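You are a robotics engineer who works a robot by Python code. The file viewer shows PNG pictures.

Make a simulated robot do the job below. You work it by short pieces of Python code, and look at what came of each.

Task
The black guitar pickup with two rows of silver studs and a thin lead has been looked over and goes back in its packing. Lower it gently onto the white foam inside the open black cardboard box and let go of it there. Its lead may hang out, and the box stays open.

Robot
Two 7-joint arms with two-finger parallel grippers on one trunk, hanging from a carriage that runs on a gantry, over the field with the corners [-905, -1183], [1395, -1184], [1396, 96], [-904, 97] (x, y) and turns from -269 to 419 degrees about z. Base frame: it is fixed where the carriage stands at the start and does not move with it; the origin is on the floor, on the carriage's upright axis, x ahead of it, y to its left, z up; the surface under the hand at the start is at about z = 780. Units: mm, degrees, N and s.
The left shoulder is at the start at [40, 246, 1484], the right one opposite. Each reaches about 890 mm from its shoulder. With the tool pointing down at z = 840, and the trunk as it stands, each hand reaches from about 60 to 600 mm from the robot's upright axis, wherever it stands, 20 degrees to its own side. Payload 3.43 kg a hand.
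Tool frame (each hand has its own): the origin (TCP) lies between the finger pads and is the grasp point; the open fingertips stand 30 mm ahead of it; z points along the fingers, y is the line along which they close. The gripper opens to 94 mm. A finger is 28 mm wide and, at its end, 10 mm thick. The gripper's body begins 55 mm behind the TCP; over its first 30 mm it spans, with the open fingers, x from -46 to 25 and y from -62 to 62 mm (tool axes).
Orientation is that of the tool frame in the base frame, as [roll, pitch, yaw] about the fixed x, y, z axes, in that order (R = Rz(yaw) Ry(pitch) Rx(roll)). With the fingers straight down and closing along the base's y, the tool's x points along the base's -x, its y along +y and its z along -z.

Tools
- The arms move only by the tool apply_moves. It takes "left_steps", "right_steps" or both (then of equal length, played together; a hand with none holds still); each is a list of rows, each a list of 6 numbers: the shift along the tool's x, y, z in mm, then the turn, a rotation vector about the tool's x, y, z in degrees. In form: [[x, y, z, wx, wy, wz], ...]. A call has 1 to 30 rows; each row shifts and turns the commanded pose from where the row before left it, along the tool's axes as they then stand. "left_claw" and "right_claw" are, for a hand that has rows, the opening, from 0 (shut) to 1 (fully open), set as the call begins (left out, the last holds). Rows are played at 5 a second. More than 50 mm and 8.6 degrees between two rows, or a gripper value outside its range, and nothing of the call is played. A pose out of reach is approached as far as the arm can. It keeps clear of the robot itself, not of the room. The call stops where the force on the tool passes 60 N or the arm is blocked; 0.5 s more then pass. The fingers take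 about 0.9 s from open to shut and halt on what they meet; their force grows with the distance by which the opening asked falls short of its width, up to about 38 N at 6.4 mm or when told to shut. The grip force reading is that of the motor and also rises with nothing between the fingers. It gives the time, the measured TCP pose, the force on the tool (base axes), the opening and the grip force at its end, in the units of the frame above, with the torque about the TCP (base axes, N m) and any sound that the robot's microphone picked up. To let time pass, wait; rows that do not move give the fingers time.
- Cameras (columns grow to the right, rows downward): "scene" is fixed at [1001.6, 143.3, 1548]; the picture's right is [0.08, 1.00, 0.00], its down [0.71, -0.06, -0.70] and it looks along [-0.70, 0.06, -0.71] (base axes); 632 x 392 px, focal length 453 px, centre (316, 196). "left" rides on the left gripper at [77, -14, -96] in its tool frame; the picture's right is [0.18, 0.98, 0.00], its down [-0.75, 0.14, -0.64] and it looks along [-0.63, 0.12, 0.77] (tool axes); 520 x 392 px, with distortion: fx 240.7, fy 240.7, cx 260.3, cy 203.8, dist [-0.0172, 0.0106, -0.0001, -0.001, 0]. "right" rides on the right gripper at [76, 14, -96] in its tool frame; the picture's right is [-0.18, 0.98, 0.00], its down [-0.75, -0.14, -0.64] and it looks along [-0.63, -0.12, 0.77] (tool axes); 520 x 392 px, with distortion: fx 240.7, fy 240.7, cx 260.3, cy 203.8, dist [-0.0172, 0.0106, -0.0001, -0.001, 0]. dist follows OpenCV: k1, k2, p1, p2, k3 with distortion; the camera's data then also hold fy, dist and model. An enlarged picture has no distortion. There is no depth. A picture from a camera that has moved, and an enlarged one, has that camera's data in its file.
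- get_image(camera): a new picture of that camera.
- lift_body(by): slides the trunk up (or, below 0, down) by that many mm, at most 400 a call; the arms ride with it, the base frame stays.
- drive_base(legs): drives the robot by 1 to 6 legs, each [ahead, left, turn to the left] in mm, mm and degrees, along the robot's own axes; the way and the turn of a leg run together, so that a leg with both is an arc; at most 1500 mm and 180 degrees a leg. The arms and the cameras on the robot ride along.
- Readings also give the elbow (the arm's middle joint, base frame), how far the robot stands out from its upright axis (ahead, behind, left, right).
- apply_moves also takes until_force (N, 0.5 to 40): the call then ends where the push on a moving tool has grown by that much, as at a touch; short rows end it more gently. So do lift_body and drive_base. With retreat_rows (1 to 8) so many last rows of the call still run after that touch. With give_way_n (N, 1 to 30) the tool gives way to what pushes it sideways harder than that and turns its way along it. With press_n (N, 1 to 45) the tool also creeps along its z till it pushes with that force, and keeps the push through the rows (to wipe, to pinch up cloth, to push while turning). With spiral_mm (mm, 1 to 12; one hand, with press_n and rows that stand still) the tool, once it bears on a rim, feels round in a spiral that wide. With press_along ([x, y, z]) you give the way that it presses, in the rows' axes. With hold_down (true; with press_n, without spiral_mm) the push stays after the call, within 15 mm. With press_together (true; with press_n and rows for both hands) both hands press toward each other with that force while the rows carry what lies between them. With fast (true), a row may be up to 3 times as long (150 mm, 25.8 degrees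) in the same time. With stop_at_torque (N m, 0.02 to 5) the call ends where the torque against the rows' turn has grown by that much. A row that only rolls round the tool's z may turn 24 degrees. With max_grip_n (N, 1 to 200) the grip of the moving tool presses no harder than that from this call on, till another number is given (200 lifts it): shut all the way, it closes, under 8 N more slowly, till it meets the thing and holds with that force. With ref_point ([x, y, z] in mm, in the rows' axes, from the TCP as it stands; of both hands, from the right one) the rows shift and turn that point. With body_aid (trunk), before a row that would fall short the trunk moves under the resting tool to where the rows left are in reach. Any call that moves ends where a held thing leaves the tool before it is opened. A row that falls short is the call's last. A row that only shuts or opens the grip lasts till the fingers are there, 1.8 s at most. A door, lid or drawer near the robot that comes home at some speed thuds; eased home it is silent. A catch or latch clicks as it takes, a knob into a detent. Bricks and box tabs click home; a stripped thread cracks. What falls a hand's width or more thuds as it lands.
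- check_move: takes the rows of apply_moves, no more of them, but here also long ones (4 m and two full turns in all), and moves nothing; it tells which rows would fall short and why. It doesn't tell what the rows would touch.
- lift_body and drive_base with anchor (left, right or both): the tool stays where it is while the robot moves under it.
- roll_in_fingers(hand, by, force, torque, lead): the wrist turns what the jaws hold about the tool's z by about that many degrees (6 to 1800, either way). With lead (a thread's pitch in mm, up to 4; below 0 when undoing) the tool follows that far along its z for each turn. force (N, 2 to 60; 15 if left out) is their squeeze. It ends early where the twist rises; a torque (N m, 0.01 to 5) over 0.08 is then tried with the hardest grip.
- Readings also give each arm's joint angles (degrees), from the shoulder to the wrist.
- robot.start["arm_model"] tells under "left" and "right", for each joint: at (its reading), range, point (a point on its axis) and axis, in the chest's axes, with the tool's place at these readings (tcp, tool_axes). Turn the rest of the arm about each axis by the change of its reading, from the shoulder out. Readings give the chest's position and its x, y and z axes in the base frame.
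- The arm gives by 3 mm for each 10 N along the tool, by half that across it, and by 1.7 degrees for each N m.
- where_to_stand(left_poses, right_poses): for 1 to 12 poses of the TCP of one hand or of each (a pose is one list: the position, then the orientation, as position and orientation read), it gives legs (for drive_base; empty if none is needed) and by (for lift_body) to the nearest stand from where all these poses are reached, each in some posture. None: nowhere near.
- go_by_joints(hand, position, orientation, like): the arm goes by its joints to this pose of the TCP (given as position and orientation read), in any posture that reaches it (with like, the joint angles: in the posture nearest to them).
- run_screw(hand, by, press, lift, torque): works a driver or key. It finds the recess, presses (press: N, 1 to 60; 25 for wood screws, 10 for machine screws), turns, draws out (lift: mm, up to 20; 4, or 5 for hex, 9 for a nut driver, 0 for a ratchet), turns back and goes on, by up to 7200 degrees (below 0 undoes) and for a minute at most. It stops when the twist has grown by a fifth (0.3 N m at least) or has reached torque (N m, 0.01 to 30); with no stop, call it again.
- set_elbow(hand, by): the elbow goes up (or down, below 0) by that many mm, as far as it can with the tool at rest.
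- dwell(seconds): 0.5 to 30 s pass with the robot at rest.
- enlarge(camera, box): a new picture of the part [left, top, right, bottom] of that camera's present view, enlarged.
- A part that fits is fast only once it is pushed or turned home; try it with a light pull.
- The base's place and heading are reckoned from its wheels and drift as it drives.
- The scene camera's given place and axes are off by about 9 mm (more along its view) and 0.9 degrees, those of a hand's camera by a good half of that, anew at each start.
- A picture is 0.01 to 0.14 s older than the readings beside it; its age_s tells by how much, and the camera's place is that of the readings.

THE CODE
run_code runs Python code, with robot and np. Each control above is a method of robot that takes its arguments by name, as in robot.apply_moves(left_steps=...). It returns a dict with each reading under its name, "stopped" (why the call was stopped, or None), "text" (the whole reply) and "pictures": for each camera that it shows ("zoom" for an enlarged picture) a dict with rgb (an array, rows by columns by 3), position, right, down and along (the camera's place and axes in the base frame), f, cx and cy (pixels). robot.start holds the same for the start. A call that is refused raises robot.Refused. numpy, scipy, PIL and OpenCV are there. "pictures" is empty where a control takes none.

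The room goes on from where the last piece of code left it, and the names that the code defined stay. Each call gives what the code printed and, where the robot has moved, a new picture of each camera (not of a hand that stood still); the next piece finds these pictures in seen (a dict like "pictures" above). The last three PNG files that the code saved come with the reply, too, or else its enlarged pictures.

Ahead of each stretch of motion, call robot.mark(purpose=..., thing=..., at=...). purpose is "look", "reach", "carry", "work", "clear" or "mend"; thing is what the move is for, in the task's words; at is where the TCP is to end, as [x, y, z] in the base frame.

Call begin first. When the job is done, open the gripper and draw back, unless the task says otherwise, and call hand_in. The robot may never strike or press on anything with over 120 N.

Request:
begin()

```text
The code runs in /workdir/runs/start0.
time: 0.0
left_position: [246.6, 304.2, 1008.3]
left_orientation: [180.0, 0.0, 180.0]
left_wrist_force: [0.0, -0.6, 0.7]
left_ft_torque: [0.0, -0.05, -0.01]
left_finger_gap: 94.0
left_finger_force: 0.1
left_joint angles: [-30.7, -2.4, 7.9, 129.1, 13.7, -98.5, -21.6]
left_elbow: [-109.5, 238.3, 1178.9]
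right_position: [556.0, 14.5, 1049.6]
right_orientation: [-179.9, 0.1, -180.0]
right_wrist_force: [-0.3, -0.1, -1.3]
right_ft_torque: [-0.04, -0.01, 0.02]
right_finger_gap: 93.7
right_finger_force: 0.0
right_joint angles: [31.4, -14.7, -22.5, 63.3, -0.3, -97.7, 26.9]
right_elbow: [233.1, -149.5, 1222.9]
trunk travel left (down, up): [-637.0, 144.0]
robot x, y, heading: [3.3, 1.7, -0.0]
stands out: [609.0, 174.0, 366.0, 316.0]
chest position: [0.3, 0.6, 1484.9]
chest axes: [[1.0, 0.0, 0.0], [0.0, 1.0, 0.0], [0.0, 0.0, 1.0]]
at 0 s; pictures: scene, right, left
```

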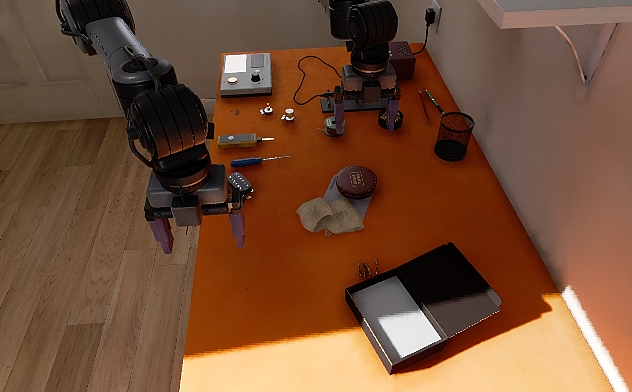

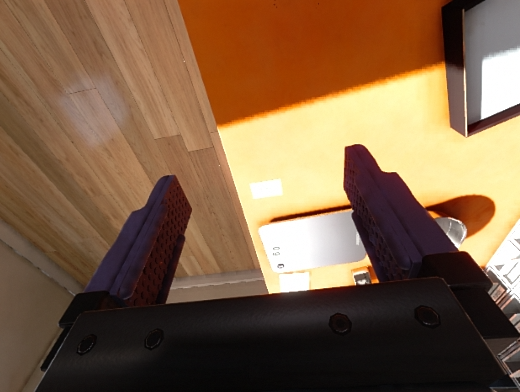

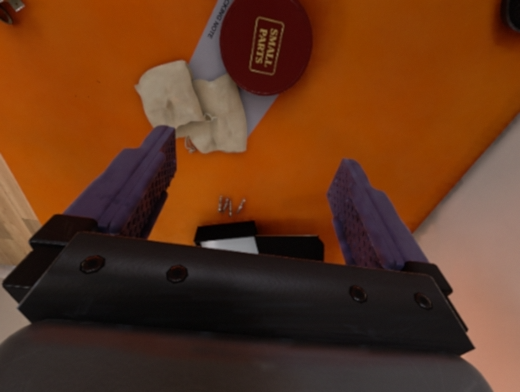

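```python
print(robot.start.keys())
for k,v in robot.start['pictures'].items():
    print(k,{a:b for a,b in v.items() if a!='rgb'})
print(robot.start['arm_model'])
z1=robot.enlarge(camera='scene',box=[200,150,300,220])
z2=robot.enlarge(camera='scene',box=[330,230,520,385])
z3=robot.enlarge(camera='scene',box=[190,100,400,260])
```

```text
dict_keys(['stopped', 'text', 'time', 'left_position', 'left_orientation', 'left_wrist_force', 'left_ft_torque', 'left_finger_gap', 'left_finger_force', 'left_joint angles', 'left_elbow', 'right_position', 'right_orientation', 'right_wrist_force', 'right_ft_torque', 'right_finger_gap', 'right_finger_force', 'right_joint angles', 'right_elbow', 'trunk travel left (down, up)', 'robot x, y, heading', 'stands out', 'chest position', 'chest axes', 'pictures', 'arm_model'])
scene {'position': array([1001.6,  143.3, 1548. ]), 'right': array([0.0843, 0.9964, 0.    ]), 'down': array([ 0.7095, -0.06  , -0.7021]), 'along': array([-0.6996,  0.0592, -0.7121]), 'f': 452.9, 'cx': 316.0, 'cy': 196.0, 'age_s': 0.057}
right {'position': array([ 481.6,   28.2, 1145.3]), 'right': array([ 1.852e-01,  9.827e-01, -2.000e-04]), 'down': array([ 0.7537, -0.1418,  0.6418]), 'along': array([ 0.6307, -0.119 , -0.7669]), 'f': 240.7, 'cx': 260.3, 'cy': 203.8, 'fy': 240.7, 'dist': array([-0.0172,  0.0106, -0.0001, -0.001 ,  0.    ]), 'model': 'radial', 'age_s': 0.026}
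left {'position': array([ 171.8,  290. , 1105.1]), 'right': array([-1.821e-01,  9.833e-01, -3.000e-04]), 'down': array([0.7536, 0.1397, 0.6424]), 'along': array([ 0.6317,  0.1167, -0.7665]), 'f': 240.7, 'cx': 260.3, 'cy': 203.8, 'fy': 240.7, 'dist': array([-0.0172,  0.0106, -0.0001, -0.001 ,  0.    ]), 'model': 'radial', 'age_s': 0.019}
{'left': {'at': [-30.75, -2.38, 7.93, 129.07, 13.73, -98.53, -21.62], 'range': [[-66.0, 170.0], [-23.0, 147.0], [-147.0, 147.0], [2.0, 144.0], [-84.0, 84.0], [-115.0, 115.0], [-172.0, 172.0]], 'point': [[40.0, 173.2, 0.0], [40.0, 246.2, 0.0], [-11.9, 242.0, -87.3], [-106.5, 236.4, -306.9], [175.3, 275.8, -297.0], [247.2, 304.3, -285.4], [247.2, 304.3, -340.4]], 'axis': [[0.0, -1.0, 0.0], [0.8594, 0.0, -0.5113], [0.5108, 0.0415, 0.8587], [0.1396, -0.9896, -0.0352], [-0.138, -0.0546, 0.9889], [0.3683, -0.9297, 0.0], [-0.0001, 0.0, 1.0]], 'slides': [False, False, False, False, False, False, False], 'tcp': [247.2, 304.3, -475.4], 'tool_axes': [[-1.0, 0.0, -0.0001], [0.0, 1.0, 0.0], [0.0001, 0.0, -1.0]]}, 'right': {'at': [31.43, -14.72, -22.51, 63.31, -0.26, -97.7, 26.94], 'range': [[-66.0, 170.0], [-23.0, 147.0], [-147.0, 147.0], [2.0, 144.0], [-84.0, 84.0], [-115.0, 115.0], [-172.0, 172.0]], 'point': [[40.0, -173.2, 0.0], [40.0, -246.2, 0.0], [91.3, -220.4, -83.9], [233.9, -148.5, -261.9], [488.3, -20.7, -255.0], [557.4, 14.4, -244.6], [557.4, 14.4, -299.6]], 'axis': [[0.0, -1.0, 0.0], [-0.8533, 0.0, -0.5215], [0.5044, 0.2541, -0.8252], [0.4491, -0.8935, -0.0007], [0.1193, 0.0607, -0.991], [0.4531, -0.8914, 0.0], [-0.0001, 0.0, -1.0]], 'slides': [False, False, False, False, False, False, False], 'tcp': [557.3, 14.4, -434.6], 'tool_axes': [[-1.0, 0.0, 0.0001], [0.0, 1.0, 0.0], [-0.0001, 0.0, -1.0]]}}
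at 0 s; pictures: 002_zoom.png, 003_zoom.png, 004_zoom.png
```

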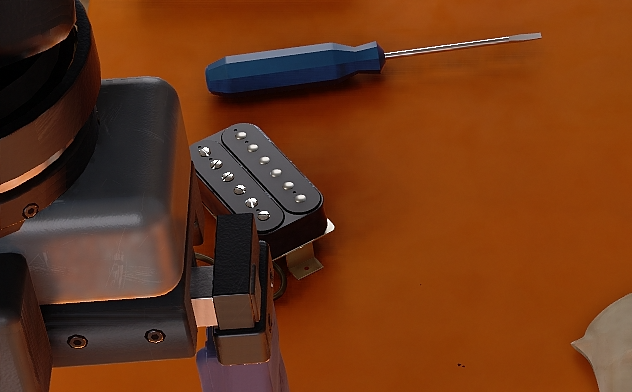

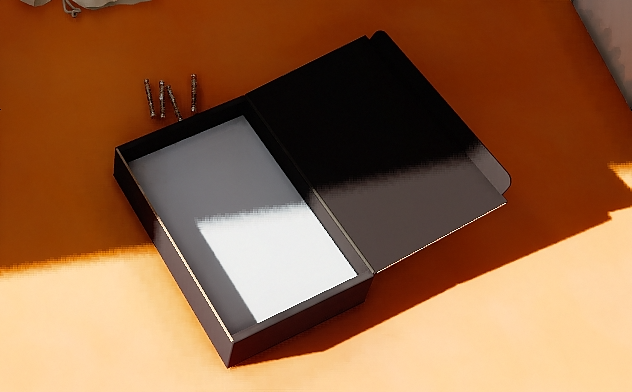

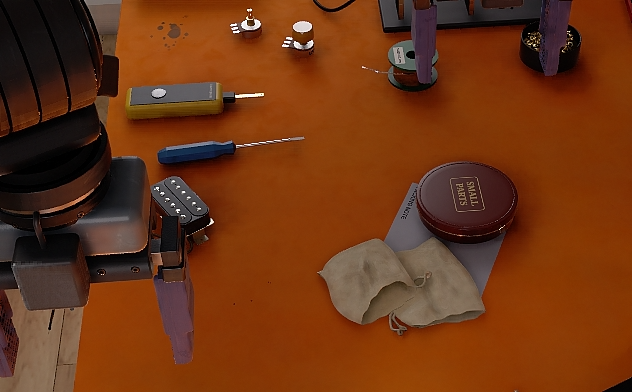

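```python
import cv2
from scipy.spatial.transform import Rotation as Rot
def ray(p,u,v):
    if 'dist' in p and p.get('dist') is not None:
        K=np.array([[p['f'],0,p['cx']],[0,p.get('fy',p['f']),p['cy']],[0,0,1]])
        x,y=cv2.undistortPoints(np.array([[[u,v]]],float),K,np.array(p['dist']))[0,0]
    else:
        x=(u-p['cx'])/p['f'];y=(v-p['cy'])/p['f']
    d=np.array(p['along'])+x*np.array(p['right'])+y*np.array(p['down'])
    return np.array(p['position'],float),d/np.linalg.norm(d)
def onz(p,u,v,z):
    o,d=ray(p,u,v); return o+d*(z-o[2])/d[2]
def proj(p,P):
    q=np.array(P,float)-p['position']
    c=np.array([q@p['right'],q@p['down'],q@p['along']])
    if 'dist' in p and p.get('dist') is not None:
        K=np.array([[p['f'],0,p['cx']],[0,p.get('fy',p['f']),p['cy']],[0,0,1]])
        return cv2.projectPoints(c[None],np.zeros(3),np.zeros(3),K,np.array(p['dist']))[0][0,0]
    return np.array([p['cx']+p['f']*c[0]/c[2],p['cy']+p['f']*c[1]/c[2]])
def tri(obs):
    A=np.zeros((3,3));b=np.zeros(3);rs=[]
    for p,u,v in obs:
        o,d=ray(p,u,v);M=np.eye(3)-np.outer(d,d);A+=M;b+=M@o;rs.append((o,M))
    P=np.linalg.solve(A,b)
    return P,[round(float(np.linalg.norm(M@(P-o))),1) for o,M in rs]
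np.set_printoptions(precision=1,suppress=True)
Z1=z1['pictures']['zoom'];Z2=z2['pictures']['zoom'];Z3=z3['pictures']['zoom']
print({a:b for a,b in Z1.items() if a!='rgb'})
for n,(u,v) in dict(s1=(241,135),s6=(300,198),t1=(204,151),t6=(263,215)).items():
    print(n,onz(Z1,u,v,805),onz(Z1,u,v,812))
print('foot',onz(Z1,305,267,781))
for n,(u,v) in dict(a=(116,148),b=(246,95),c=(374,272),d=(233,341)).items():
    print(n,onz(Z2,u,v,810),onz(Z2,u,v,820))
for n,(u,v) in dict(a=(113,176),c=(366,302),d=(228,368)).items():
    print('bottom',n,onz(Z2,u,v,780))
for n,(u,v) in dict(a=(130,162),b=(243,116),c=(357,275)).items():
    print('foam',n,onz(Z2,u,v,790),onz(Z2,u,v,800))
z4=robot.enlarge(camera='right',box=[400,0,520,150])
z5=robot.enlarge(camera='left',box=[170,180,340,280])
z6=robot.enlarge(camera='scene',box=[205,165,275,225])
```

```text
{'position': array([1001.6,  143.3, 1548. ]), 'right': array([0.1, 1. , 0. ]), 'down': array([ 0.7, -0.1, -0.7]), 'along': array([-0.7,  0.1, -0.7]), 'f': 2536.4, 'cx': 685.6, 'cy': 257.6, 'age_s': 0.057}
s1 [181.4  20.  805. ] [189.1  21.1 812. ]
s6 [222.8  46.2 805. ] [230.2  47.2 812. ]
t1 [190.2   4.5 805. ] [197.9   5.9 812. ]
t6 [231.8  31.  805. ] [239.1  32.1 812. ]
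foot [240.1  46.1 781. ]
a [527.9 240.6 810. ] [534.4 239.3 820. ]
b [488.4 348.3 810. ] [495.3 345.5 820. ]
c [642.5 405.3 810. ] [647.3 401.8 820. ]
d [682.6 298.2 810. ] [686.9 296.1 820. ]
bottom a [533.4 239.  780. ]
bottom c [649.7 403.8 780. ]
bottom d [687.9 297.4 780. ]
foam a [528.4 252.3 790. ] [534.7 250.8 800. ]
foam b [494.2 347.3 790. ] [500.9 344.6 800. ]
foam c [634.  399.7 790. ] [638.8 396.4 800. ]
at 0 s; pictures: 005_zoom.png, 006_zoom.png, 007_zoom.png
```

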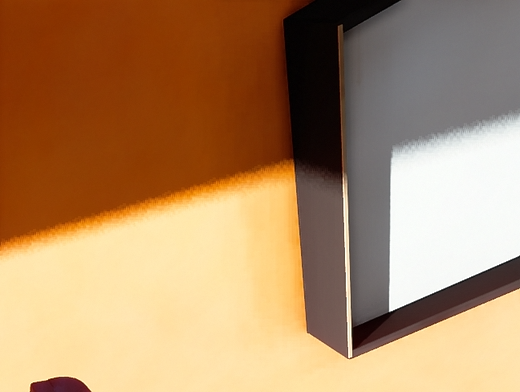

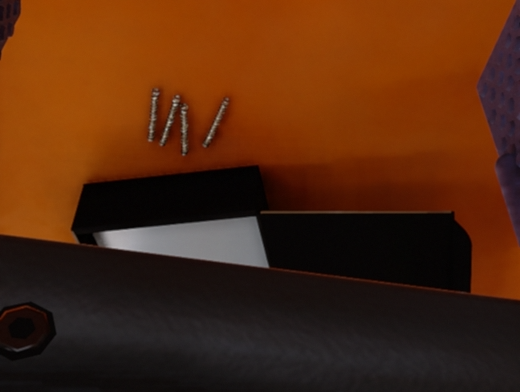

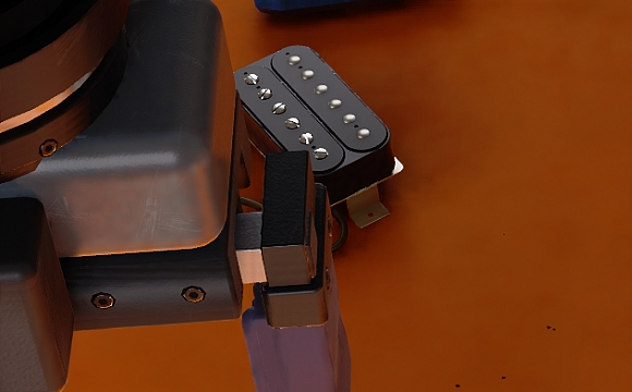

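```python
Z4=z4['pictures']['zoom'];Z5=z5['pictures']['zoom']
print('rim a',tri([(Z2,116,148),(Z4,340,25),(Z5,72,233)]))
print('rim d',tri([(Z2,233,341),(Z4,351,358)]))
print('bot d',tri([(Z2,228,368),(Z4,308,333)]))
print('bot a',tri([(Z2,113,176),(Z4,284,19),(Z5,83,184)]))
print('rim b',tri([(Z2,246,95),(Z5,262,212)]))
print('lid b',tri([(Z2,367,36),(Z5,454,212)]))
print('foam b',tri([(Z2,243,116),(Z5,256,217)]))
print(robot.where_to_stand(left_poses=[[214,26,820,180,0,212.4],[214,26,950,180,0,212.4],[591,321,950,180,0,200.4],[591,321,825,180,0,200.4]])['text'])
print(robot.where_to_stand(right_poses=[[214,26,820,180,0,212.4],[214,26,950,180,0,212.4],[591,321,950,180,0,200.4],[591,321,825,180,0,200.4]])['text'])
def RM(o): return Rot.from_euler('xyz',o,degrees=True)
def rows_from(poses,p0,R0):
    rows=[];p=np.array(p0,float);R=R0
    for q,Q in poses:
        d=R.inv().apply(np.array(q)-p);w=(R.inv()*Q).as_rotvec(degrees=True)
        rows.append([float(x) for x in list(d)+list(w)]);p=np.array(q,float);R=Q
    return rows
st=robot.start
rows=rows_from([([214,26,920],RM([180,0,212.4])),([214,26,820],RM([180,0,212.4])),([214,26,1000],RM([180,0,212.4])),([591,321,1000],RM([180,0,200.4])),([591,321,830],RM([180,0,200.4]))],st['left_position'],RM(st['left_orientation']))
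print(robot.check_move(left_steps=rows)['text'])
```

```text
rim a (array([527.1, 237.3, 813.8]), [4.0, 3.9, 6.5])
rim d (array([684.5, 297.5, 814.9]), [0.3, 0.3])
bot d (array([686.2, 298.2, 775.8]), [0.0, 0.0])
bot a (array([525.9, 236.6, 773.8]), [4.6, 4.4, 7.2])
rim b (array([489.5, 344.1, 811.1]), [3.8, 3.8])
lid b (array([453.5, 447.4, 826.9]), [4.3, 4.3])
foam b (array([503. , 341.3, 802.9]), [2.4, 2.4])
legs: [[75.0, 0.0, 0.0]]
by: -200.0
legs: [[299.9, 93.5, 0.0], [0.0, 0.0, 30.0]]
by: -100.0
left hand would fall short: row 5 (row 5: the arm is stretched; short by 30.0 mm and 0.0 degrees; the last pose is in reach with the trunk moved by -150.0 mm; with body_aid the robot looks for a place from which the rows are in reach)
at 0 s; pictures: scene
```

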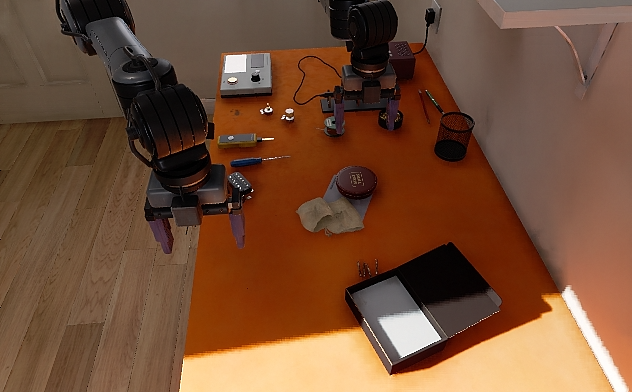

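```python
from scipy.spatial.transform import Slerp
from scipy.interpolate import CubicSpline
last=robot.start
def cur(r=None):
    r=r or last
    return np.array(r['left_position'],float),RM(r['left_orientation'])
def ease(n):
    t=np.arange(1,n+1)/n
    return 0.5-0.5*np.cos(np.pi*t)
def bez(ctrl,m=400):
    c=np.array(ctrl,float);t=np.linspace(0,1,m)[:,None,None]
    P=np.repeat(c[None],m,0)
    while P.shape[1]>1: P=P[:,:-1]*(1-t)+P[:,1:]*t
    return P[:,0]
def path_rows(ctrl,ori,n,p0=None,R0=None):
    if p0 is None: p0,R0=cur()
    P=bez([p0]+list(ctrl));s=np.r_[0,np.cumsum(np.linalg.norm(np.diff(P,axis=0),axis=1))];s/=s[-1]
    e=ease(n);sl=Slerp([0,1],Rot.concatenate([R0,RM(ori)]))
    poses=[(np.array([np.interp(x,s,P[:,i]) for i in range(3)]),sl(min(x,1.0))) for x in e]
    return rows_from(poses,p0,R0)
tgt=[212,25,905]
rows=path_rows([[220,70,1000],tgt],[180,0,212.4],12)
print(np.array(rows))
print(robot.check_move(left_steps=rows)['text'])
robot.mark(purpose='reach',thing='black guitar pickup',at=tgt)
last=robot.apply_moves(left_steps=rows,left_claw=0.75)
print(last['text'])
```

```text
[[  0.6  -5.3   0.2   0.    0.   -0.6]
 [  1.9 -15.5   0.7  -0.    0.   -1.6]
 [  3.8 -24.5   1.6  -0.    0.   -2.6]
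 [  6.3 -31.6   3.1  -0.    0.   -3.4]
 [  9.5 -36.1   5.4   0.    0.   -3.9]
 [ 12.8 -37.5   8.5  -0.    0.   -4.2]
 [ 15.2 -35.4  12.3   0.    0.   -4.2]
 [ 15.8 -30.1  16.2  -0.    0.   -3.9]
 [ 13.9 -22.2  18.9   0.    0.   -3.4]
 [  9.9 -13.6  18.3   0.    0.   -2.6]
 [  5.3  -6.5  13.1   0.    0.   -1.6]
 [  1.6  -1.8   4.7  -0.    0.   -0.6]]
every row is in reach
time: 2.9
left_position: [212.0, 23.5, 905.6]
left_orientation: [-179.9, 0.2, -147.7]
left_wrist_force: [0.0, -0.5, -0.9]
left_ft_torque: [-0.04, 0.0, 0.02]
left_finger_gap: 71.0
left_finger_force: 0.1
left_joint angles: [-11.1, 13.8, -55.0, 103.5, 20.6, -85.5, 67.9]
left_elbow: [-5.7, 303.3, 1154.4]
right_position: [556.1, 14.7, 1049.6]
right_orientation: [-179.9, 0.1, -180.0]
right_wrist_force: [-0.8, 0.4, 0.6]
right_ft_torque: [0.01, -0.03, -0.03]
right_finger_gap: 93.7
right_finger_force: 0.2
right_joint angles: [31.4, -14.7, -22.5, 63.3, -0.3, -97.7, 26.9]
right_elbow: [233.1, -149.5, 1222.9]
left joints allow a turn about the tool's z of: [360.0, -160.0]
trunk travel left (down, up): [-637.0, 144.0]
robot x, y, heading: [3.3, 1.7, -0.0]
stands out: [609.0, 94.0, 373.0, 316.0]
chest position: [0.3, 0.7, 1484.9]
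chest axes: [[1.0, 0.0, 0.0], [0.0, 1.0, 0.0001], [0.0, -0.0001, 1.0]]
at 3 s; pictures: scene, left
```

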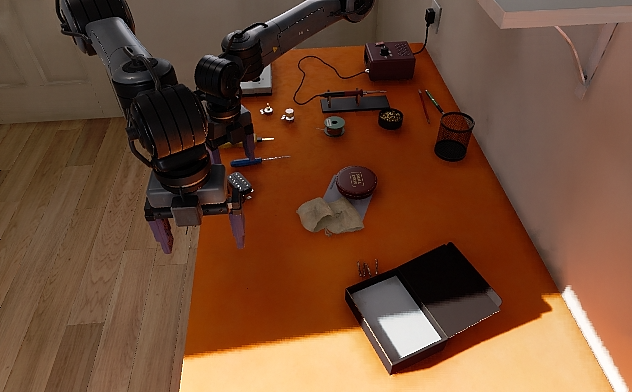

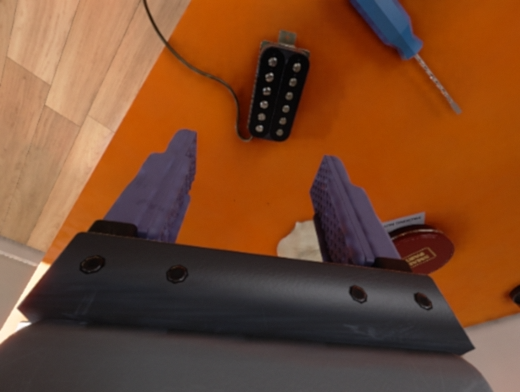

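```python
L1=seen['left']
a=robot.enlarge(camera='left',box=[200,20,340,150]);A=a['pictures']['zoom']
b=robot.enlarge(camera='left',box=[100,0,300,150]);B=b['pictures']['zoom']
c=robot.enlarge(camera='scene',box=[130,100,300,290]);C=c['pictures']['zoom']
```

```text
at 3 s; pictures: 015_zoom.png, 016_zoom.png, 017_zoom.png
```

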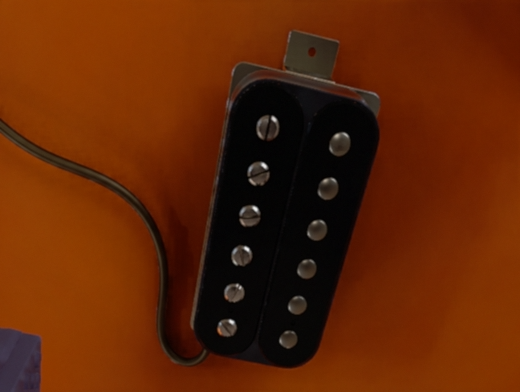

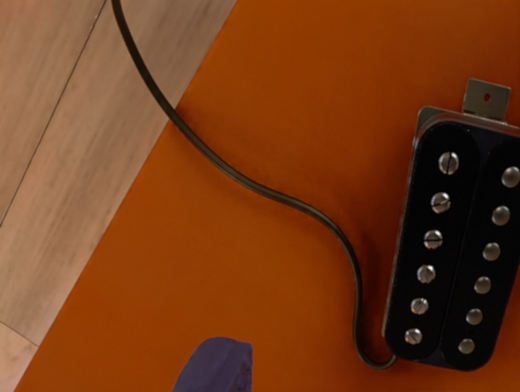

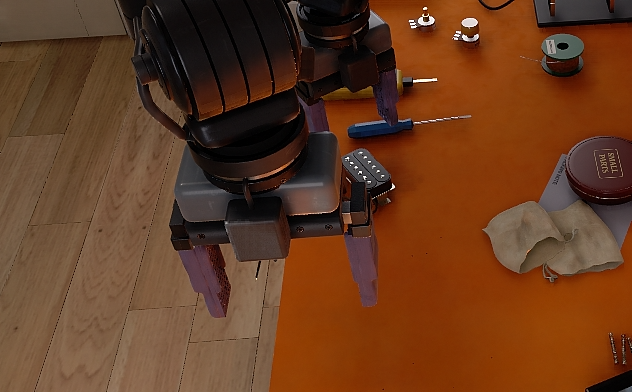

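```python
pts={'s1':((241,135),(339,144)),'s6':((300,198),(288,340)),'t1':((204,151),(267,127)),'t6':((263,215),(226,328))}
for n,(s,l) in pts.items():
    print(n,tri([(Z1,*s),(A,*l)]),onz(A,*l,808),onz(A,*l,812))
for z in (806,810,814):
    P={n:onz(A,*l,z) for n,(s,l) in pts.items()}
    c=sum(P.values())/4;d=(P['s6']-P['s1']+P['t6']-P['t1'])/2
    print(z,c,np.degrees(np.arctan2(d[1],d[0])),np.linalg.norm(d),np.linalg.norm(P['s1']-P['t1']))
z=810;P={n:onz(A,*l,z) for n,(s,l) in pts.items()};c=sum(P.values())/4;d=(P['s6']-P['s1']+P['t6']-P['t1']);d/=np.linalg.norm(d);nrm=np.array([-d[1],d[0],0])
loc=lambda Q:np.array([(Q-c)@d,(Q-c)@nrm,Q[2]])
print('edges',[loc(onz(A,u,v,809)) for u,v in [(228,120),(196,325),(378,140),(320,340),(275,83),(285,367)]])
print('plate',[loc(onz(A,u,v,792)) for u,v in [(233,63),(380,95),(192,325)]])
print('foot',[loc(onz(A,u,v,781)) for u,v in [(290,31),(340,41)]])
for u,v in [(395,358),(378,366),(358,345),(357,300),(352,255),(330,223),(290,201),(240,178),(200,148),(170,112),(135,55),(116,0)]:
    Q=onz(B,u,v,783);print(Q,loc(Q),loc(onz(B,u,v,790)))
print('edge',onz(B,238,0,780),onz(B,15,392,780))
print('lead end',[onz(C,257,278,z) for z in (750,700,650,600,550)])
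print('lead in scene',[onz(Z1,u,v,783) for u,v in [(285,285),(277,297),(275,265),(205,260)]])
```

```text
s1 (array([164.7,  17.8, 790.1]), [0.4, 0.4]) [163.8  14.2 808. ] [163.6  13.3 812. ]
s6 (array([210.2,  45.2, 793.2]), [0.5, 0.5]) [206.1  40.4 808. ] [205.  39. 812.]
t1 (array([174.6,   1.8, 790.6]), [0.1, 0.1]) [172.9  -0.8 808. ] [172.6  -1.4 812. ]
t6 (array([220. ,  29.3, 793.6]), [0.0, 0.0]) [215.4  25.3 808. ] [214.2  24.2 812. ]
806 [189.9  20.3 806. ] 31.683631940441085 50.3232076526748 17.777452784398285
810 [189.2  19.3 810. ] 31.68363194044106 49.29199438110363 17.41316071914422
814 [188.5  18.3 814. ] 31.68363194044106 48.26078110953242 17.048868653890164
edges [array([-24.1, -17.8, 809. ]), array([ 25.8, -17. , 809. ]), array([-27. ,  17.6, 809. ]), array([ 23.3,  17.8, 809. ]), array([-33.3,  -8.8, 809. ]), array([ 33.1,  10.1, 809. ])]
plate [array([-33.4, -18.5, 792. ]), array([-34.1,  18.5, 792. ]), array([ 33.2, -17.7, 792. ])]
foot [array([-41.6,  -5.7, 781. ]), array([-42.1,   7.1, 781. ])]
[233.8  33.1 783. ] [ 45.2 -11.7 783. ] [ 42. -12. 790.]
[240.5  30.6 783. ] [ 49.6 -17.4 783. ] [ 46.3 -17.5 790. ]
[239.3  19.8 783. ] [ 42.9 -25.8 783. ] [ 39.8 -25.7 790. ]
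[226.8   9.1 783. ] [ 26.7 -28.4 783. ] [ 24.1 -28.2 790. ]
[216.3  -1.6 783. ] [ 12.1 -32.1 783. ] [ 10.  -31.8 790. ]
[213.5 -13.1 783. ] [  3.7 -40.3 783. ] [  1.8 -39.8 790. ]
[217.1 -26.4 783. ] [ -0.2 -53.5 783. ] [ -2.  -52.5 790. ]
[222.4 -41.5 783. ] [ -3.7 -69.2 783. ] [ -5.3 -67.7 790. ]
[223.7 -54.8 783. ] [ -9.5 -81.2 783. ] [-10.9 -79.3 790. ]
[221.7 -65.9 783. ] [-17.1 -89.6 783. ] [-18.3 -87.4 790. ]
[216.3 -79.6 783. ] [-28.9 -98.4 783. ] [-29.7 -96.  790. ]
[208.9 -88.8 783. ] [ -40.  -102.3  783. ] [-40.5 -99.8 790. ]
edge [187.1 -65.4 780. ] [347.2 -65.7 780. ]
lead end [array([316.3, -95.5, 750. ]), array([ 273.4, -110.4,  700. ]), array([ 230.5, -125.4,  650. ]), array([ 187.5, -140.4,  600. ]), array([ 144.6, -155.3,  550. ])]
lead in scene [array([251.9,  38.3, 783. ]), array([258.7,  35.1, 783. ]), array([239.8,  33.7, 783. ]), array([234.3,   4.1, 783. ])]
at 3 s; pictures: none, as the robot has not moved
```

```python
from PIL import Image, ImageDraw
def overlay(p,Ps,name,scale=1):
    im=Image.fromarray(p['rgb']).convert('RGB')
    if scale!=1: im=im.resize((im.width*scale,im.height*scale),Image.LANCZOS)
    dr=ImageDraw.Draw(im)
    for Q in Ps:
        u,v=proj(p,Q)*scale;dr.ellipse([u-2,v-2,u+2,v+2],outline=(0,255,0))
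    im.save(name)
def tips(r,h,w=7):
    p=np.array(r[h+'_position']);R=RM(r[h+'_orientation']);g=r[h+'_finger_gap']/2
    return [p+R.apply([x,s*g,30]) for s in(-1,1) for x in(-w,0,w)]
D=robot.enlarge(camera='left',box=[150,100,370,220])['pictures']['zoom']
E=robot.enlarge(camera='scene',box=[195,125,285,205])['pictures']['zoom']
F=robot.enlarge(camera='scene',box=[145,200,255,260])['pictures']['zoom']
overlay(D,tips(last,'left'),'d.png',2);overlay(E,tips(last,'left'),'e.png',2);overlay(F,tips(last,'right'),'f.png',2)
for z in (786,788,790,792): print(onz(Z1,333,226,z))
```

```text
[221.4  58.2 786. ]
[223.4  58.4 788. ]
[225.5  58.6 790. ]
[227.5  58.9 792. ]
at 3 s; pictures: d.png, e.png, f.png
```

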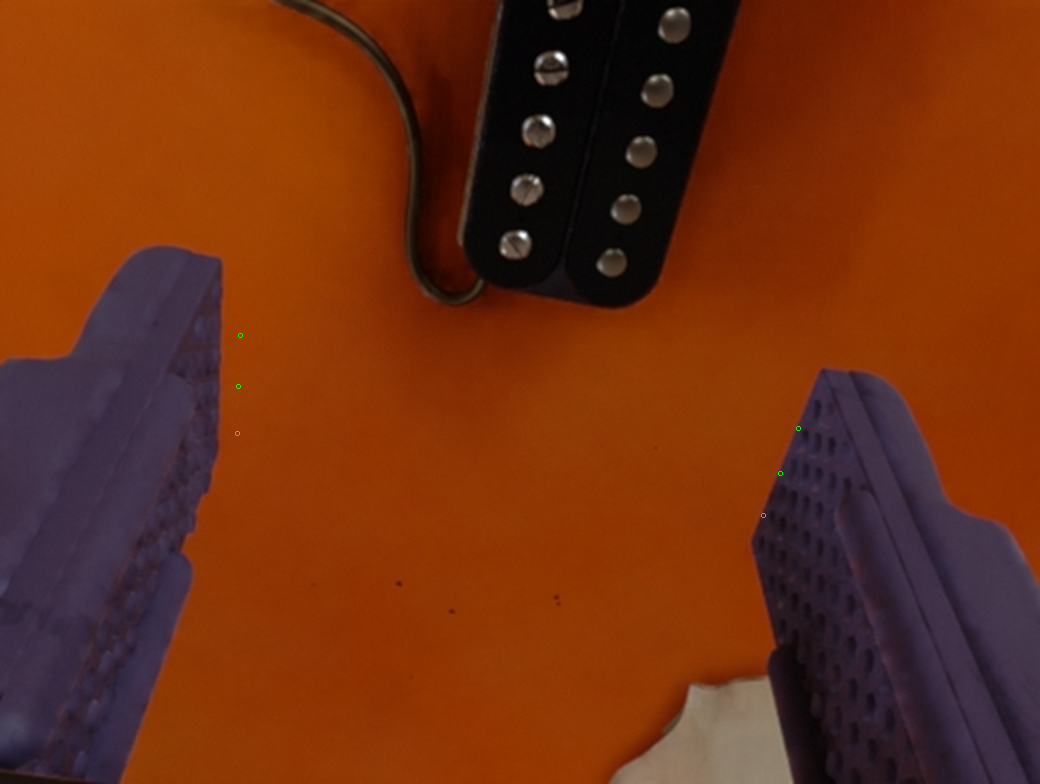

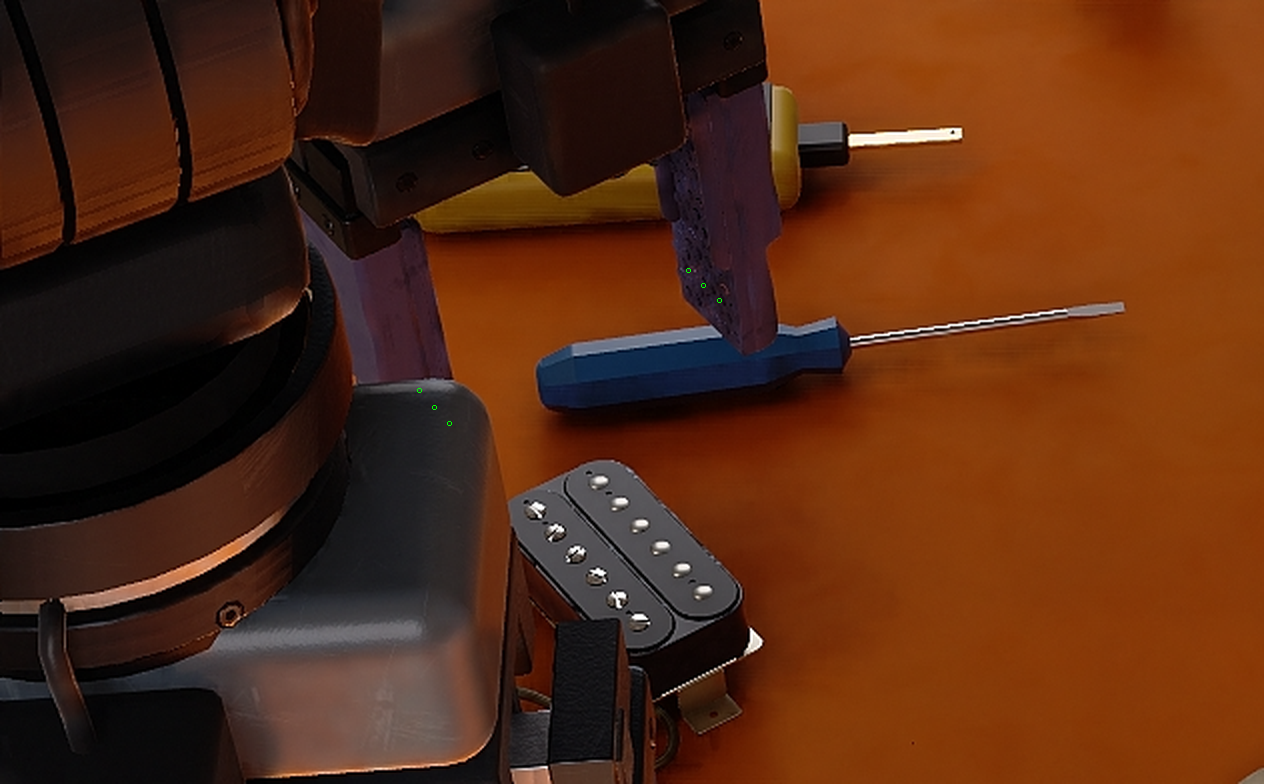

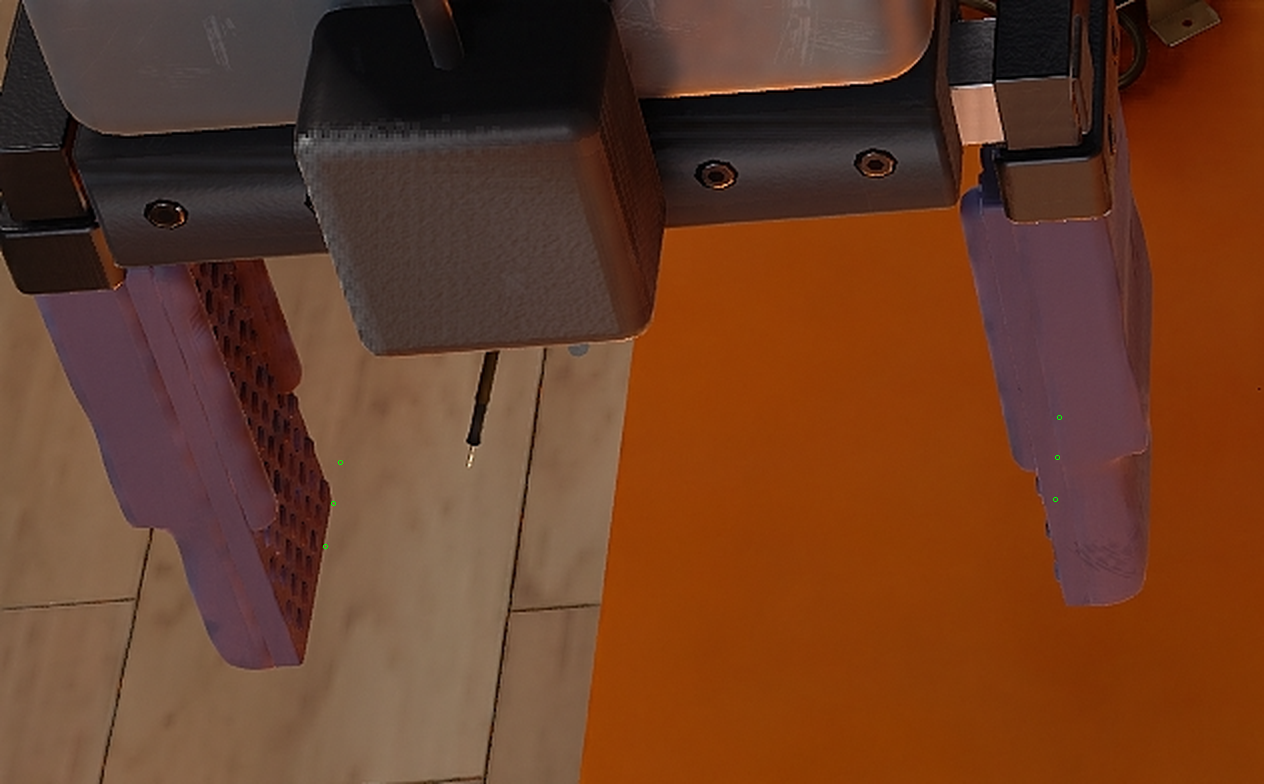

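```python
from scipy.optimize import least_squares
Z6=z6['pictures']['zoom']
def corr(p,x):
    M=np.array([p['right'],p['down'],p['along']],float).T
    q=dict(p);q['position']=np.array(p['position'])+M@x[:3]
    N=M@Rot.from_rotvec(x[3:6],degrees=True).as_matrix()
    q['right'],q['down'],q['along']=N.T
    return q
def tp(r,h,x,s):
    return np.array(r[h+'_position'])+RM(r[h+'_orientation']).apply([x,s*r[h+'_finger_gap']/2,30])
r1=last
known=[('l',D,(110,129.5),r1,'left',1,-1),('l',D,(108.5,227.5),r1,'left',-1,-1),('l',D,(411.5,184.5),r1,'left',1,1),('l',D,(376,270.5),r1,'left',-1,1),
('s',E,(342,148.5),r1,'left',1,1),('s',E,(371,176.5),r1,'left',-1,1),
('s',F,(165.5,246),r1,'right',1,-1),('s',F,(151.5,332),r1,'right',-1,-1),('s',F,(531,302.5),r1,'right',-1,1)]
free={n:[('s',Z1,s),('l',A,l)] for n,(s,l) in pts.items()}
free['speck']=[('s',Z6,(548,327)),('l',D,(278.3,298.8))]
free['speck2']=[('s',Z6,(457,385)),('l',D,(199.5,291.5))]
free['rim_a']=[('s',Z2,(116,148)),('r',Z4,(340,25)),('l',Z5,(72,233))]
free['bot_a']=[('s',Z2,(113,176)),('r',Z4,(284,19)),('l',Z5,(83,184))]
free['rim_d']=[('s',Z2,(233,341)),('r',Z4,(351,358))]
free['bot_d']=[('s',Z2,(228,368)),('r',Z4,(308,333))]
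free['rim_b']=[('s',Z2,(246,95)),('l',Z5,(262,212))]
free['lid_b']=[('s',Z2,(367,36)),('l',Z5,(454,212))]
free['sd_tip']=[('s',Z1,(541,36)),('l',L1,(459,112))]
free['screw1']=[('s',Z2,(147,81)),('l',Z5,(156,91))]
free['screw4']=[('s',Z2,(194,76)),('l',Z5,(226,100))]
def solve():
    names=list(free);x0=np.r_[np.zeros(18),12.5,np.concatenate([tri([(p,*uv) for k,p,uv in free[n]])[0] for n in names])]
    idx={'s':0,'l':6,'r':12}
    def err(k,p,uv,P,x):
        q=corr(p,x[idx[k]:idx[k]+6]);dep=(P-q['position'])@q['along']
        return (proj(q,P)-uv)/p['f']*dep
    def f(x):
        r=[x[0:3]/7,x[3:6]/0.6,x[6:9]/3.5,x[9:12]/0.35,x[12:15]/3.5,x[15:18]/0.35,[(x[18]-13)/2]]
        for k,p,uv,rr,h,sx,sy in known: r.append(err(k,p,uv,tp(rr,h,sx*x[18],sy),x)/0.8)
        for i,n in enumerate(names):
            for k,p,uv in free[n]: r.append(err(k,p,uv,x[19+3*i:22+3*i],x)/0.7)
        return np.concatenate(r)
    s=least_squares(f,x0,loss='soft_l1');x=s.x
    print('cost',s.cost,'scene',x[:6],'left',x[6:12],'right',x[12:18],x[18])
    out={n:x[19+3*i:22+3*i] for i,n in enumerate(names)}
    for n in out: print(n,out[n])
    return x[:6],x[6:12],x[12:18],out
xs,xl,xr,W=solve()
c=(W['s1']+W['s6']+W['t1']+W['t6'])/4;d=W['s6']-W['s1']+W['t6']-W['t1'];print(c,np.degrees(np.arctan2(d[1],d[0])),d/2)
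print('lead end',[onz(corr(F,xs),235,233,z) for z in (750,700,650,600,550)])
```

```text
cost 9.124177585616659 scene [ 1.2  0.7 17.5  0.5 -0.4  0.6] left [ 0.7  1.1  4.6 -0.2  0.  -0.1] right [-1.8 -3.   0.1 -0.   0.1 -0.5] 13.401012290779477
s1 [166.5  17.4 806.2]
s6 [208.6  43.6 806.2]
t1 [175.7   2.3 806.7]
t6 [217.8  28.4 806.6]
speck [286.2 106.1 780.7]
speck2 [309.9  74.4 780.4]
rim_a [521.  234.2 818.8]
bot_a [519.6 233.3 780.3]
rim_d [673.8 288.9 821.1]
bot_d [675.2 289.  783.4]
rim_b [482.7 339.8 818.5]
lid_b [447.4 440.1 833.8]
sd_tip [ 93.9 148.9 789.7]
screw1 [435.7 272.1 782.2]
screw4 [434.6 311.  782.5]
[192.2  22.9 806.4] 31.825022012644354 [42.1 26.1 -0. ]
lead end [array([303.7, -99.3, 750. ]), array([ 259.9, -114.9,  700. ]), array([ 216.2, -130.5,  650. ]), array([ 172.5, -146.1,  600. ]), array([ 128.8, -161.7,  550. ])]
at 3 s; pictures: none, as the robot has not moved
```

```python
ang=31.8;dv=np.array([np.cos(np.radians(ang)),np.sin(np.radians(ang)),0])
g=np.array([192.2,22.9,820.5])-2*dv
rows=path_rows([g+[0,0,70],g+[0,0,45],g],[180,0,180+ang],9)
robot.mark(purpose='reach',thing='black guitar pickup',at=[float(x) for x in g])
last=robot.apply_moves(left_steps=rows,left_claw=0.6)
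print(last['text'])
r2=last
G=robot.enlarge(camera='left',box=[170,70,350,220])['pictures']['zoom']
H=robot.enlarge(camera='scene',box=[200,145,290,215])['pictures']['zoom']
```

```text
time: 5.0
left_position: [190.6, 24.8, 822.7]
left_orientation: [179.6, -0.3, -147.8]
left_wrist_force: [0.0, 0.3, 0.0]
left_ft_torque: [0.01, 0.02, -0.01]
left_finger_gap: 55.9
left_finger_force: 0.1
left_joint angles: [-14.3, 8.9, -50.6, 88.2, 17.2, -71.9, 66.8]
left_elbow: [-21.8, 274.3, 1151.4]
right_position: [556.0, 14.5, 1049.6]
right_orientation: [-179.9, 0.1, -180.0]
right_wrist_force: [-0.2, -0.8, 0.1]
right_ft_torque: [-0.03, 0.0, -0.01]
right_finger_gap: 93.7
right_finger_force: 0.1
right_joint angles: [31.4, -14.7, -22.5, 63.3, -0.3, -97.7, 26.9]
right_elbow: [233.1, -149.5, 1222.9]
left joints allow a turn about the tool's z of: [360.0, -80.0]
trunk travel left (down, up): [-637.0, 144.0]
robot x, y, heading: [3.3, 1.7, -0.0]
stands out: [609.0, 103.0, 351.0, 316.0]
chest position: [0.3, 0.6, 1484.9]
chest axes: [[1.0, 0.0, 0.0], [0.0, 1.0, 0.0], [0.0, 0.0, 1.0]]
at 5 s; pictures: scene, left, 022_zoom.png, 023_zoom.png
```

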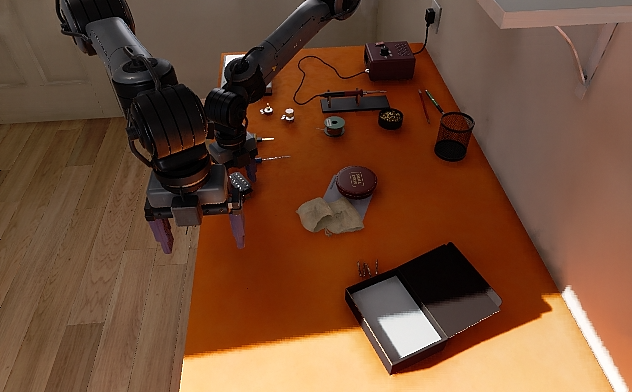

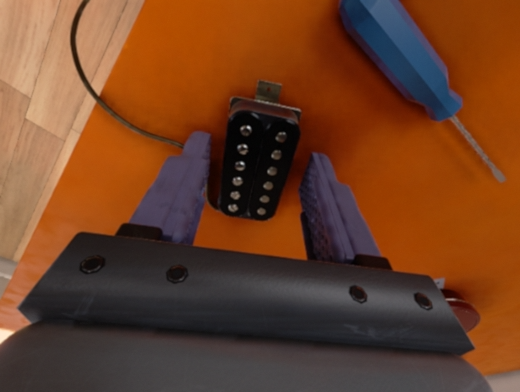

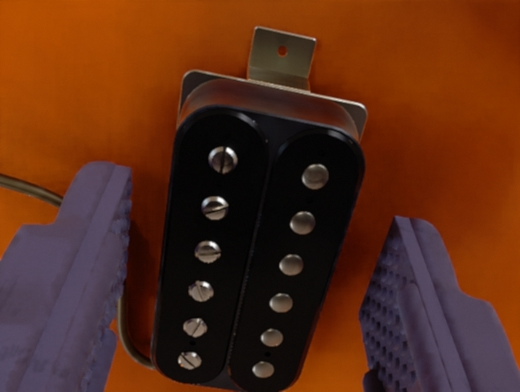

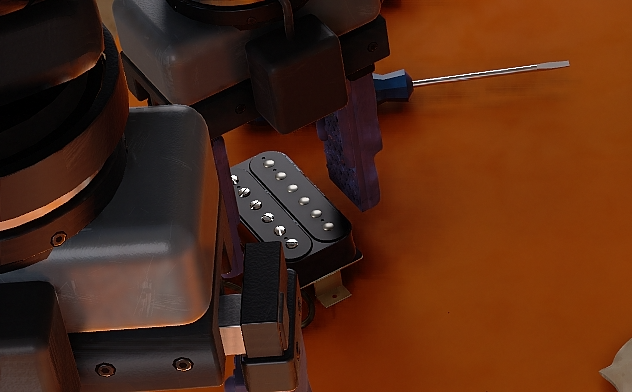

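```python
for n,uv in dict(s1=(315,176),s6=(263,370),t1=(223,160),t6=(189,360)).items(): free[n].append(('l',G,uv))
free['hole']=[('l',A,(312,51)),('l',G,(282,51))]
free['pl1']=[('l',A,(235,64)),('l',G,(186,72))]
free['pl2']=[('l',A,(379,96)),('l',G,(366,106))]
xs,xl,xr,W=solve()
c=(W['s1']+W['s6']+W['t1']+W['t6'])/4
p,R=cur();print(c,R.inv().apply(c-p))
gi=robot.get_image(camera='left');print(gi['text'])
# lead height: project the lead points from the earlier view at several heights
for z in (782,790):
    Ps=[onz(corr(B,xl),u,v,z) for u,v in [(378,366),(358,345),(357,300),(352,255),(330,223),(290,201),(240,178),(200,148),(170,112)]]
    overlay(corr(gi['pictures']['left'],xl),Ps,f'lead{z}.png',2)
```

```text
cost 10.466063359322328 scene [ 2.   0.8 18.2  0.5 -0.4  0.7] left [ 1.4  1.4  4.5 -0.1 -0.2 -0.3] right [-2.  -2.7  0.2 -0.   0.1 -0.5] 13.398870640090385
s1 [166.7  17.  806.2]
s6 [208.8  43.1 806.2]
t1 [175.9   2.  806.8]
t6 [218.   28.  806.7]
speck [286.3 105.7 780.6]
speck2 [310.   74.  780.5]
rim_a [521.3 233.7 819. ]
bot_a [519.9 232.7 780.5]
rim_d [674.  288.2 821.3]
bot_d [675.3 288.3 783.7]
rim_b [482.9 339.3 818.2]
lid_b [447.4 439.7 833. ]
sd_tip [ 93.8 148.3 789.1]
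screw1 [436.  271.4 782.1]
screw4 [434.8 310.3 782.2]
hole [159.    1.7 783.8]
pl1 [173.3 -10.6 790.4]
pl2 [153.9  19.8 790. ]
[192.3  22.5 806.5] [-0.4 -3.  16.2]
taken
at 5 s; pictures: lead782.png, lead790.png
```

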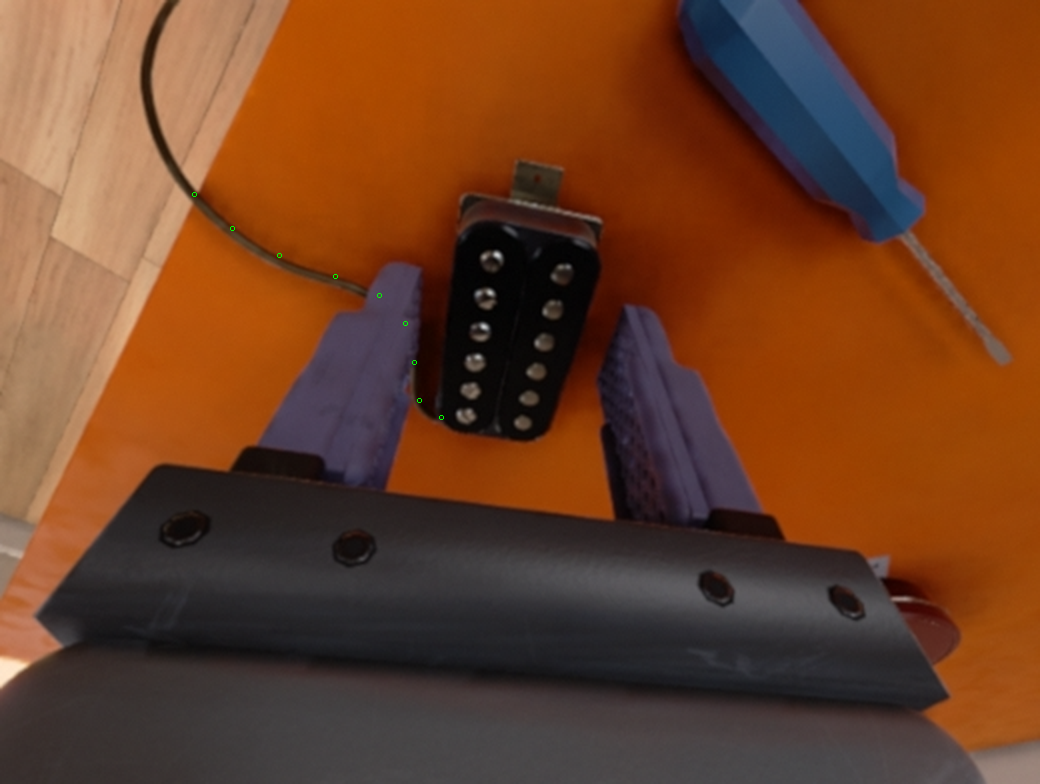

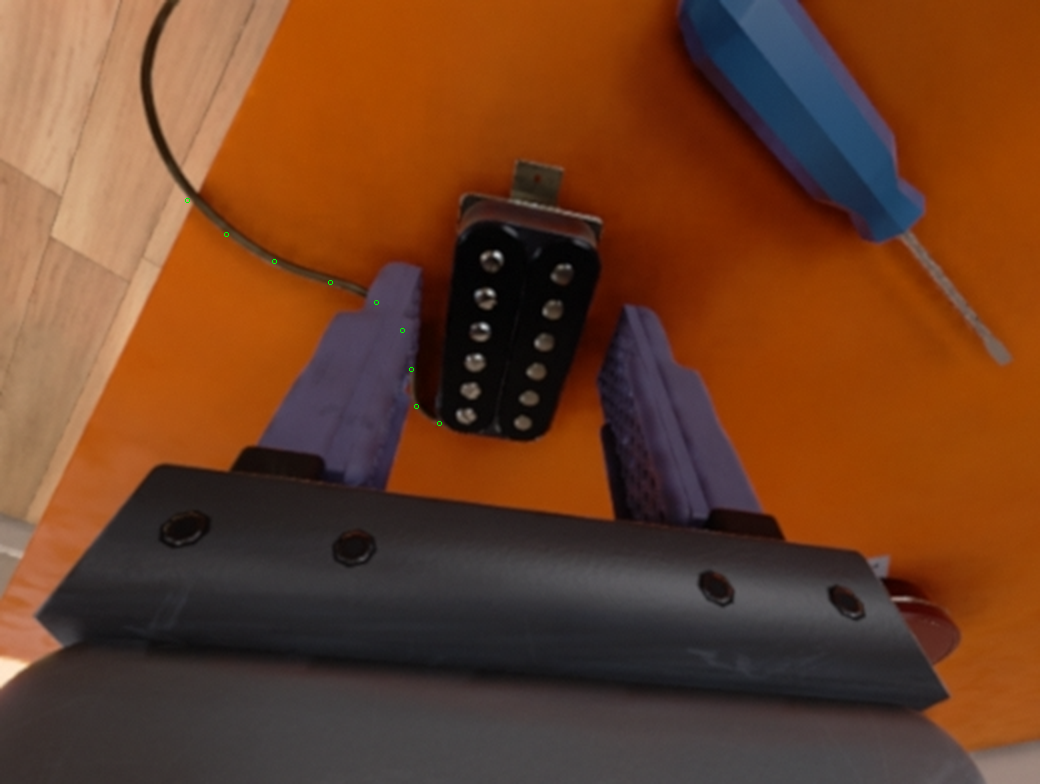

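```python
robot.mark(purpose='reach',thing='black guitar pickup',at=[192,22.5,821.5])
last=robot.apply_moves(left_steps=[[0,-1.8,0.5,0,0,0],[0,-1.4,0.3,0,0,0],[0,0,0,0,0,0]],left_claw=0.0,max_grip_n=22)
print(last['text'])
r3=last
G2=robot.enlarge(camera='left',box=[160,70,360,230])['pictures']['zoom']
```

```text
time: 6.5
left_position: [194.0, 21.0, 821.8]
left_orientation: [179.7, -0.3, -148.0]
left_wrist_force: [-0.9, 0.2, 0.3]
left_ft_torque: [-0.01, 0.0, -0.03]
left_finger_gap: 35.9
left_finger_force: 18.2
left_joint angles: [-13.9, 8.5, -50.8, 87.6, 17.1, -71.8, 66.7]
left_elbow: [-21.8, 270.7, 1152.6]
right_position: [556.0, 14.5, 1049.6]
right_orientation: [-179.9, 0.1, -180.0]
right_wrist_force: [-0.5, 1.1, 0.7]
right_ft_torque: [-0.01, -0.01, 0.0]
right_finger_gap: 93.7
right_finger_force: 0.2
right_joint angles: [31.4, -14.7, -22.5, 63.3, -0.3, -97.7, 26.9]
right_elbow: [233.1, -149.5, 1222.9]
left joints allow a turn about the tool's z of: [360.0, -80.0]
trunk travel left (down, up): [-637.0, 144.0]
robot x, y, heading: [3.3, 1.7, -0.0]
stands out: [609.0, 100.0, 349.0, 316.0]
chest position: [0.3, 0.6, 1484.9]
chest axes: [[1.0, 0.0, 0.0], [0.0, 1.0, 0.0], [0.0, 0.0, 1.0]]
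at 6 s; pictures: scene, left, 027_zoom.png
```

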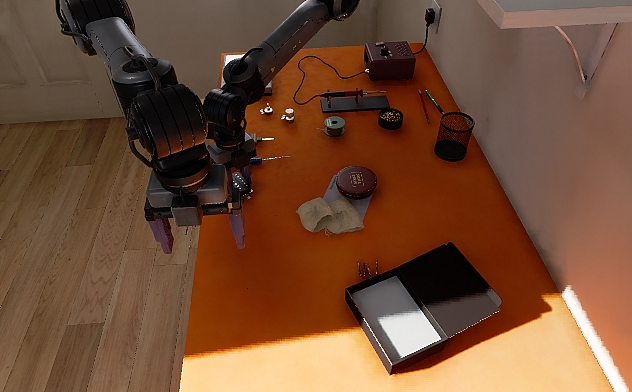

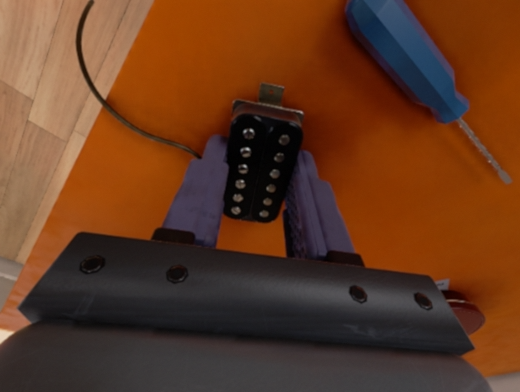

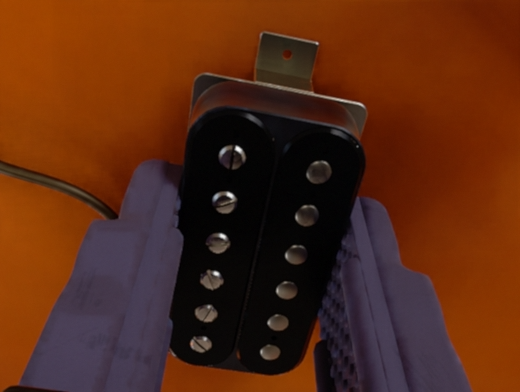

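```python
S0=corr(robot.start['pictures']['scene'],xs)
print('table back edge',onz(S0,425,43,780),onz(S0,558,292,780))
yw=onz(S0,558,292,780)[1]
for y in (yw,yw+30):
    o,d=ray(S0,612,27);Q=o+d*(y-o[1])/d[1];print('bracket top',Q,'shelf corner',onz(S0,500,27,Q[2]))
p,R=cur()
tgt=[235,25,915]
rows=path_rows([p+[0,0,60],tgt],[180,0,211.8],7)
robot.mark(purpose='carry',thing='black guitar pickup',at=tgt)
last=robot.apply_moves(left_steps=rows)
print(last['text'])
```

```text
table back edge [-492.9  654.4  780. ] [542.8 644.2 780. ]
bracket top [ 368.   644.2 1227.4] shelf corner [ 348.4  478.7 1227.4]
bracket top [ 330.5  674.2 1208.9] shelf corner [ 309.8  498.7 1208.9]
time: 8.2
left_position: [232.8, 26.4, 913.5]
left_orientation: [-179.8, 0.2, -148.1]
left_wrist_force: [-0.4, 0.2, -0.8]
left_ft_torque: [-0.02, -0.01, -0.02]
left_finger_gap: 35.9
left_finger_force: 22.2
left_joint angles: [-10.3, 12.1, -52.0, 103.4, 20.2, -87.3, 64.7]
left_elbow: [-0.6, 292.0, 1150.7]
right_position: [556.1, 14.5, 1049.6]
right_orientation: [-179.9, 0.1, -180.0]
right_wrist_force: [0.2, 1.1, 0.4]
right_ft_torque: [-0.01, -0.01, 0.02]
right_finger_gap: 93.7
right_finger_force: 0.1
right_joint angles: [31.4, -14.7, -22.5, 63.3, -0.3, -97.7, 26.9]
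right_elbow: [233.1, -149.5, 1222.9]
left joints allow a turn about the tool's z of: [330.0, -170.0]
trunk travel left (down, up): [-637.0, 144.0]
robot x, y, heading: [3.3, 1.7, -0.0]
stands out: [609.0, 94.0, 363.0, 316.0]
chest position: [0.4, 0.6, 1484.9]
chest axes: [[1.0, 0.0, 0.0001], [0.0, 1.0, 0.0], [-0.0001, 0.0, 1.0]]
at 8 s; pictures: scene, left
```

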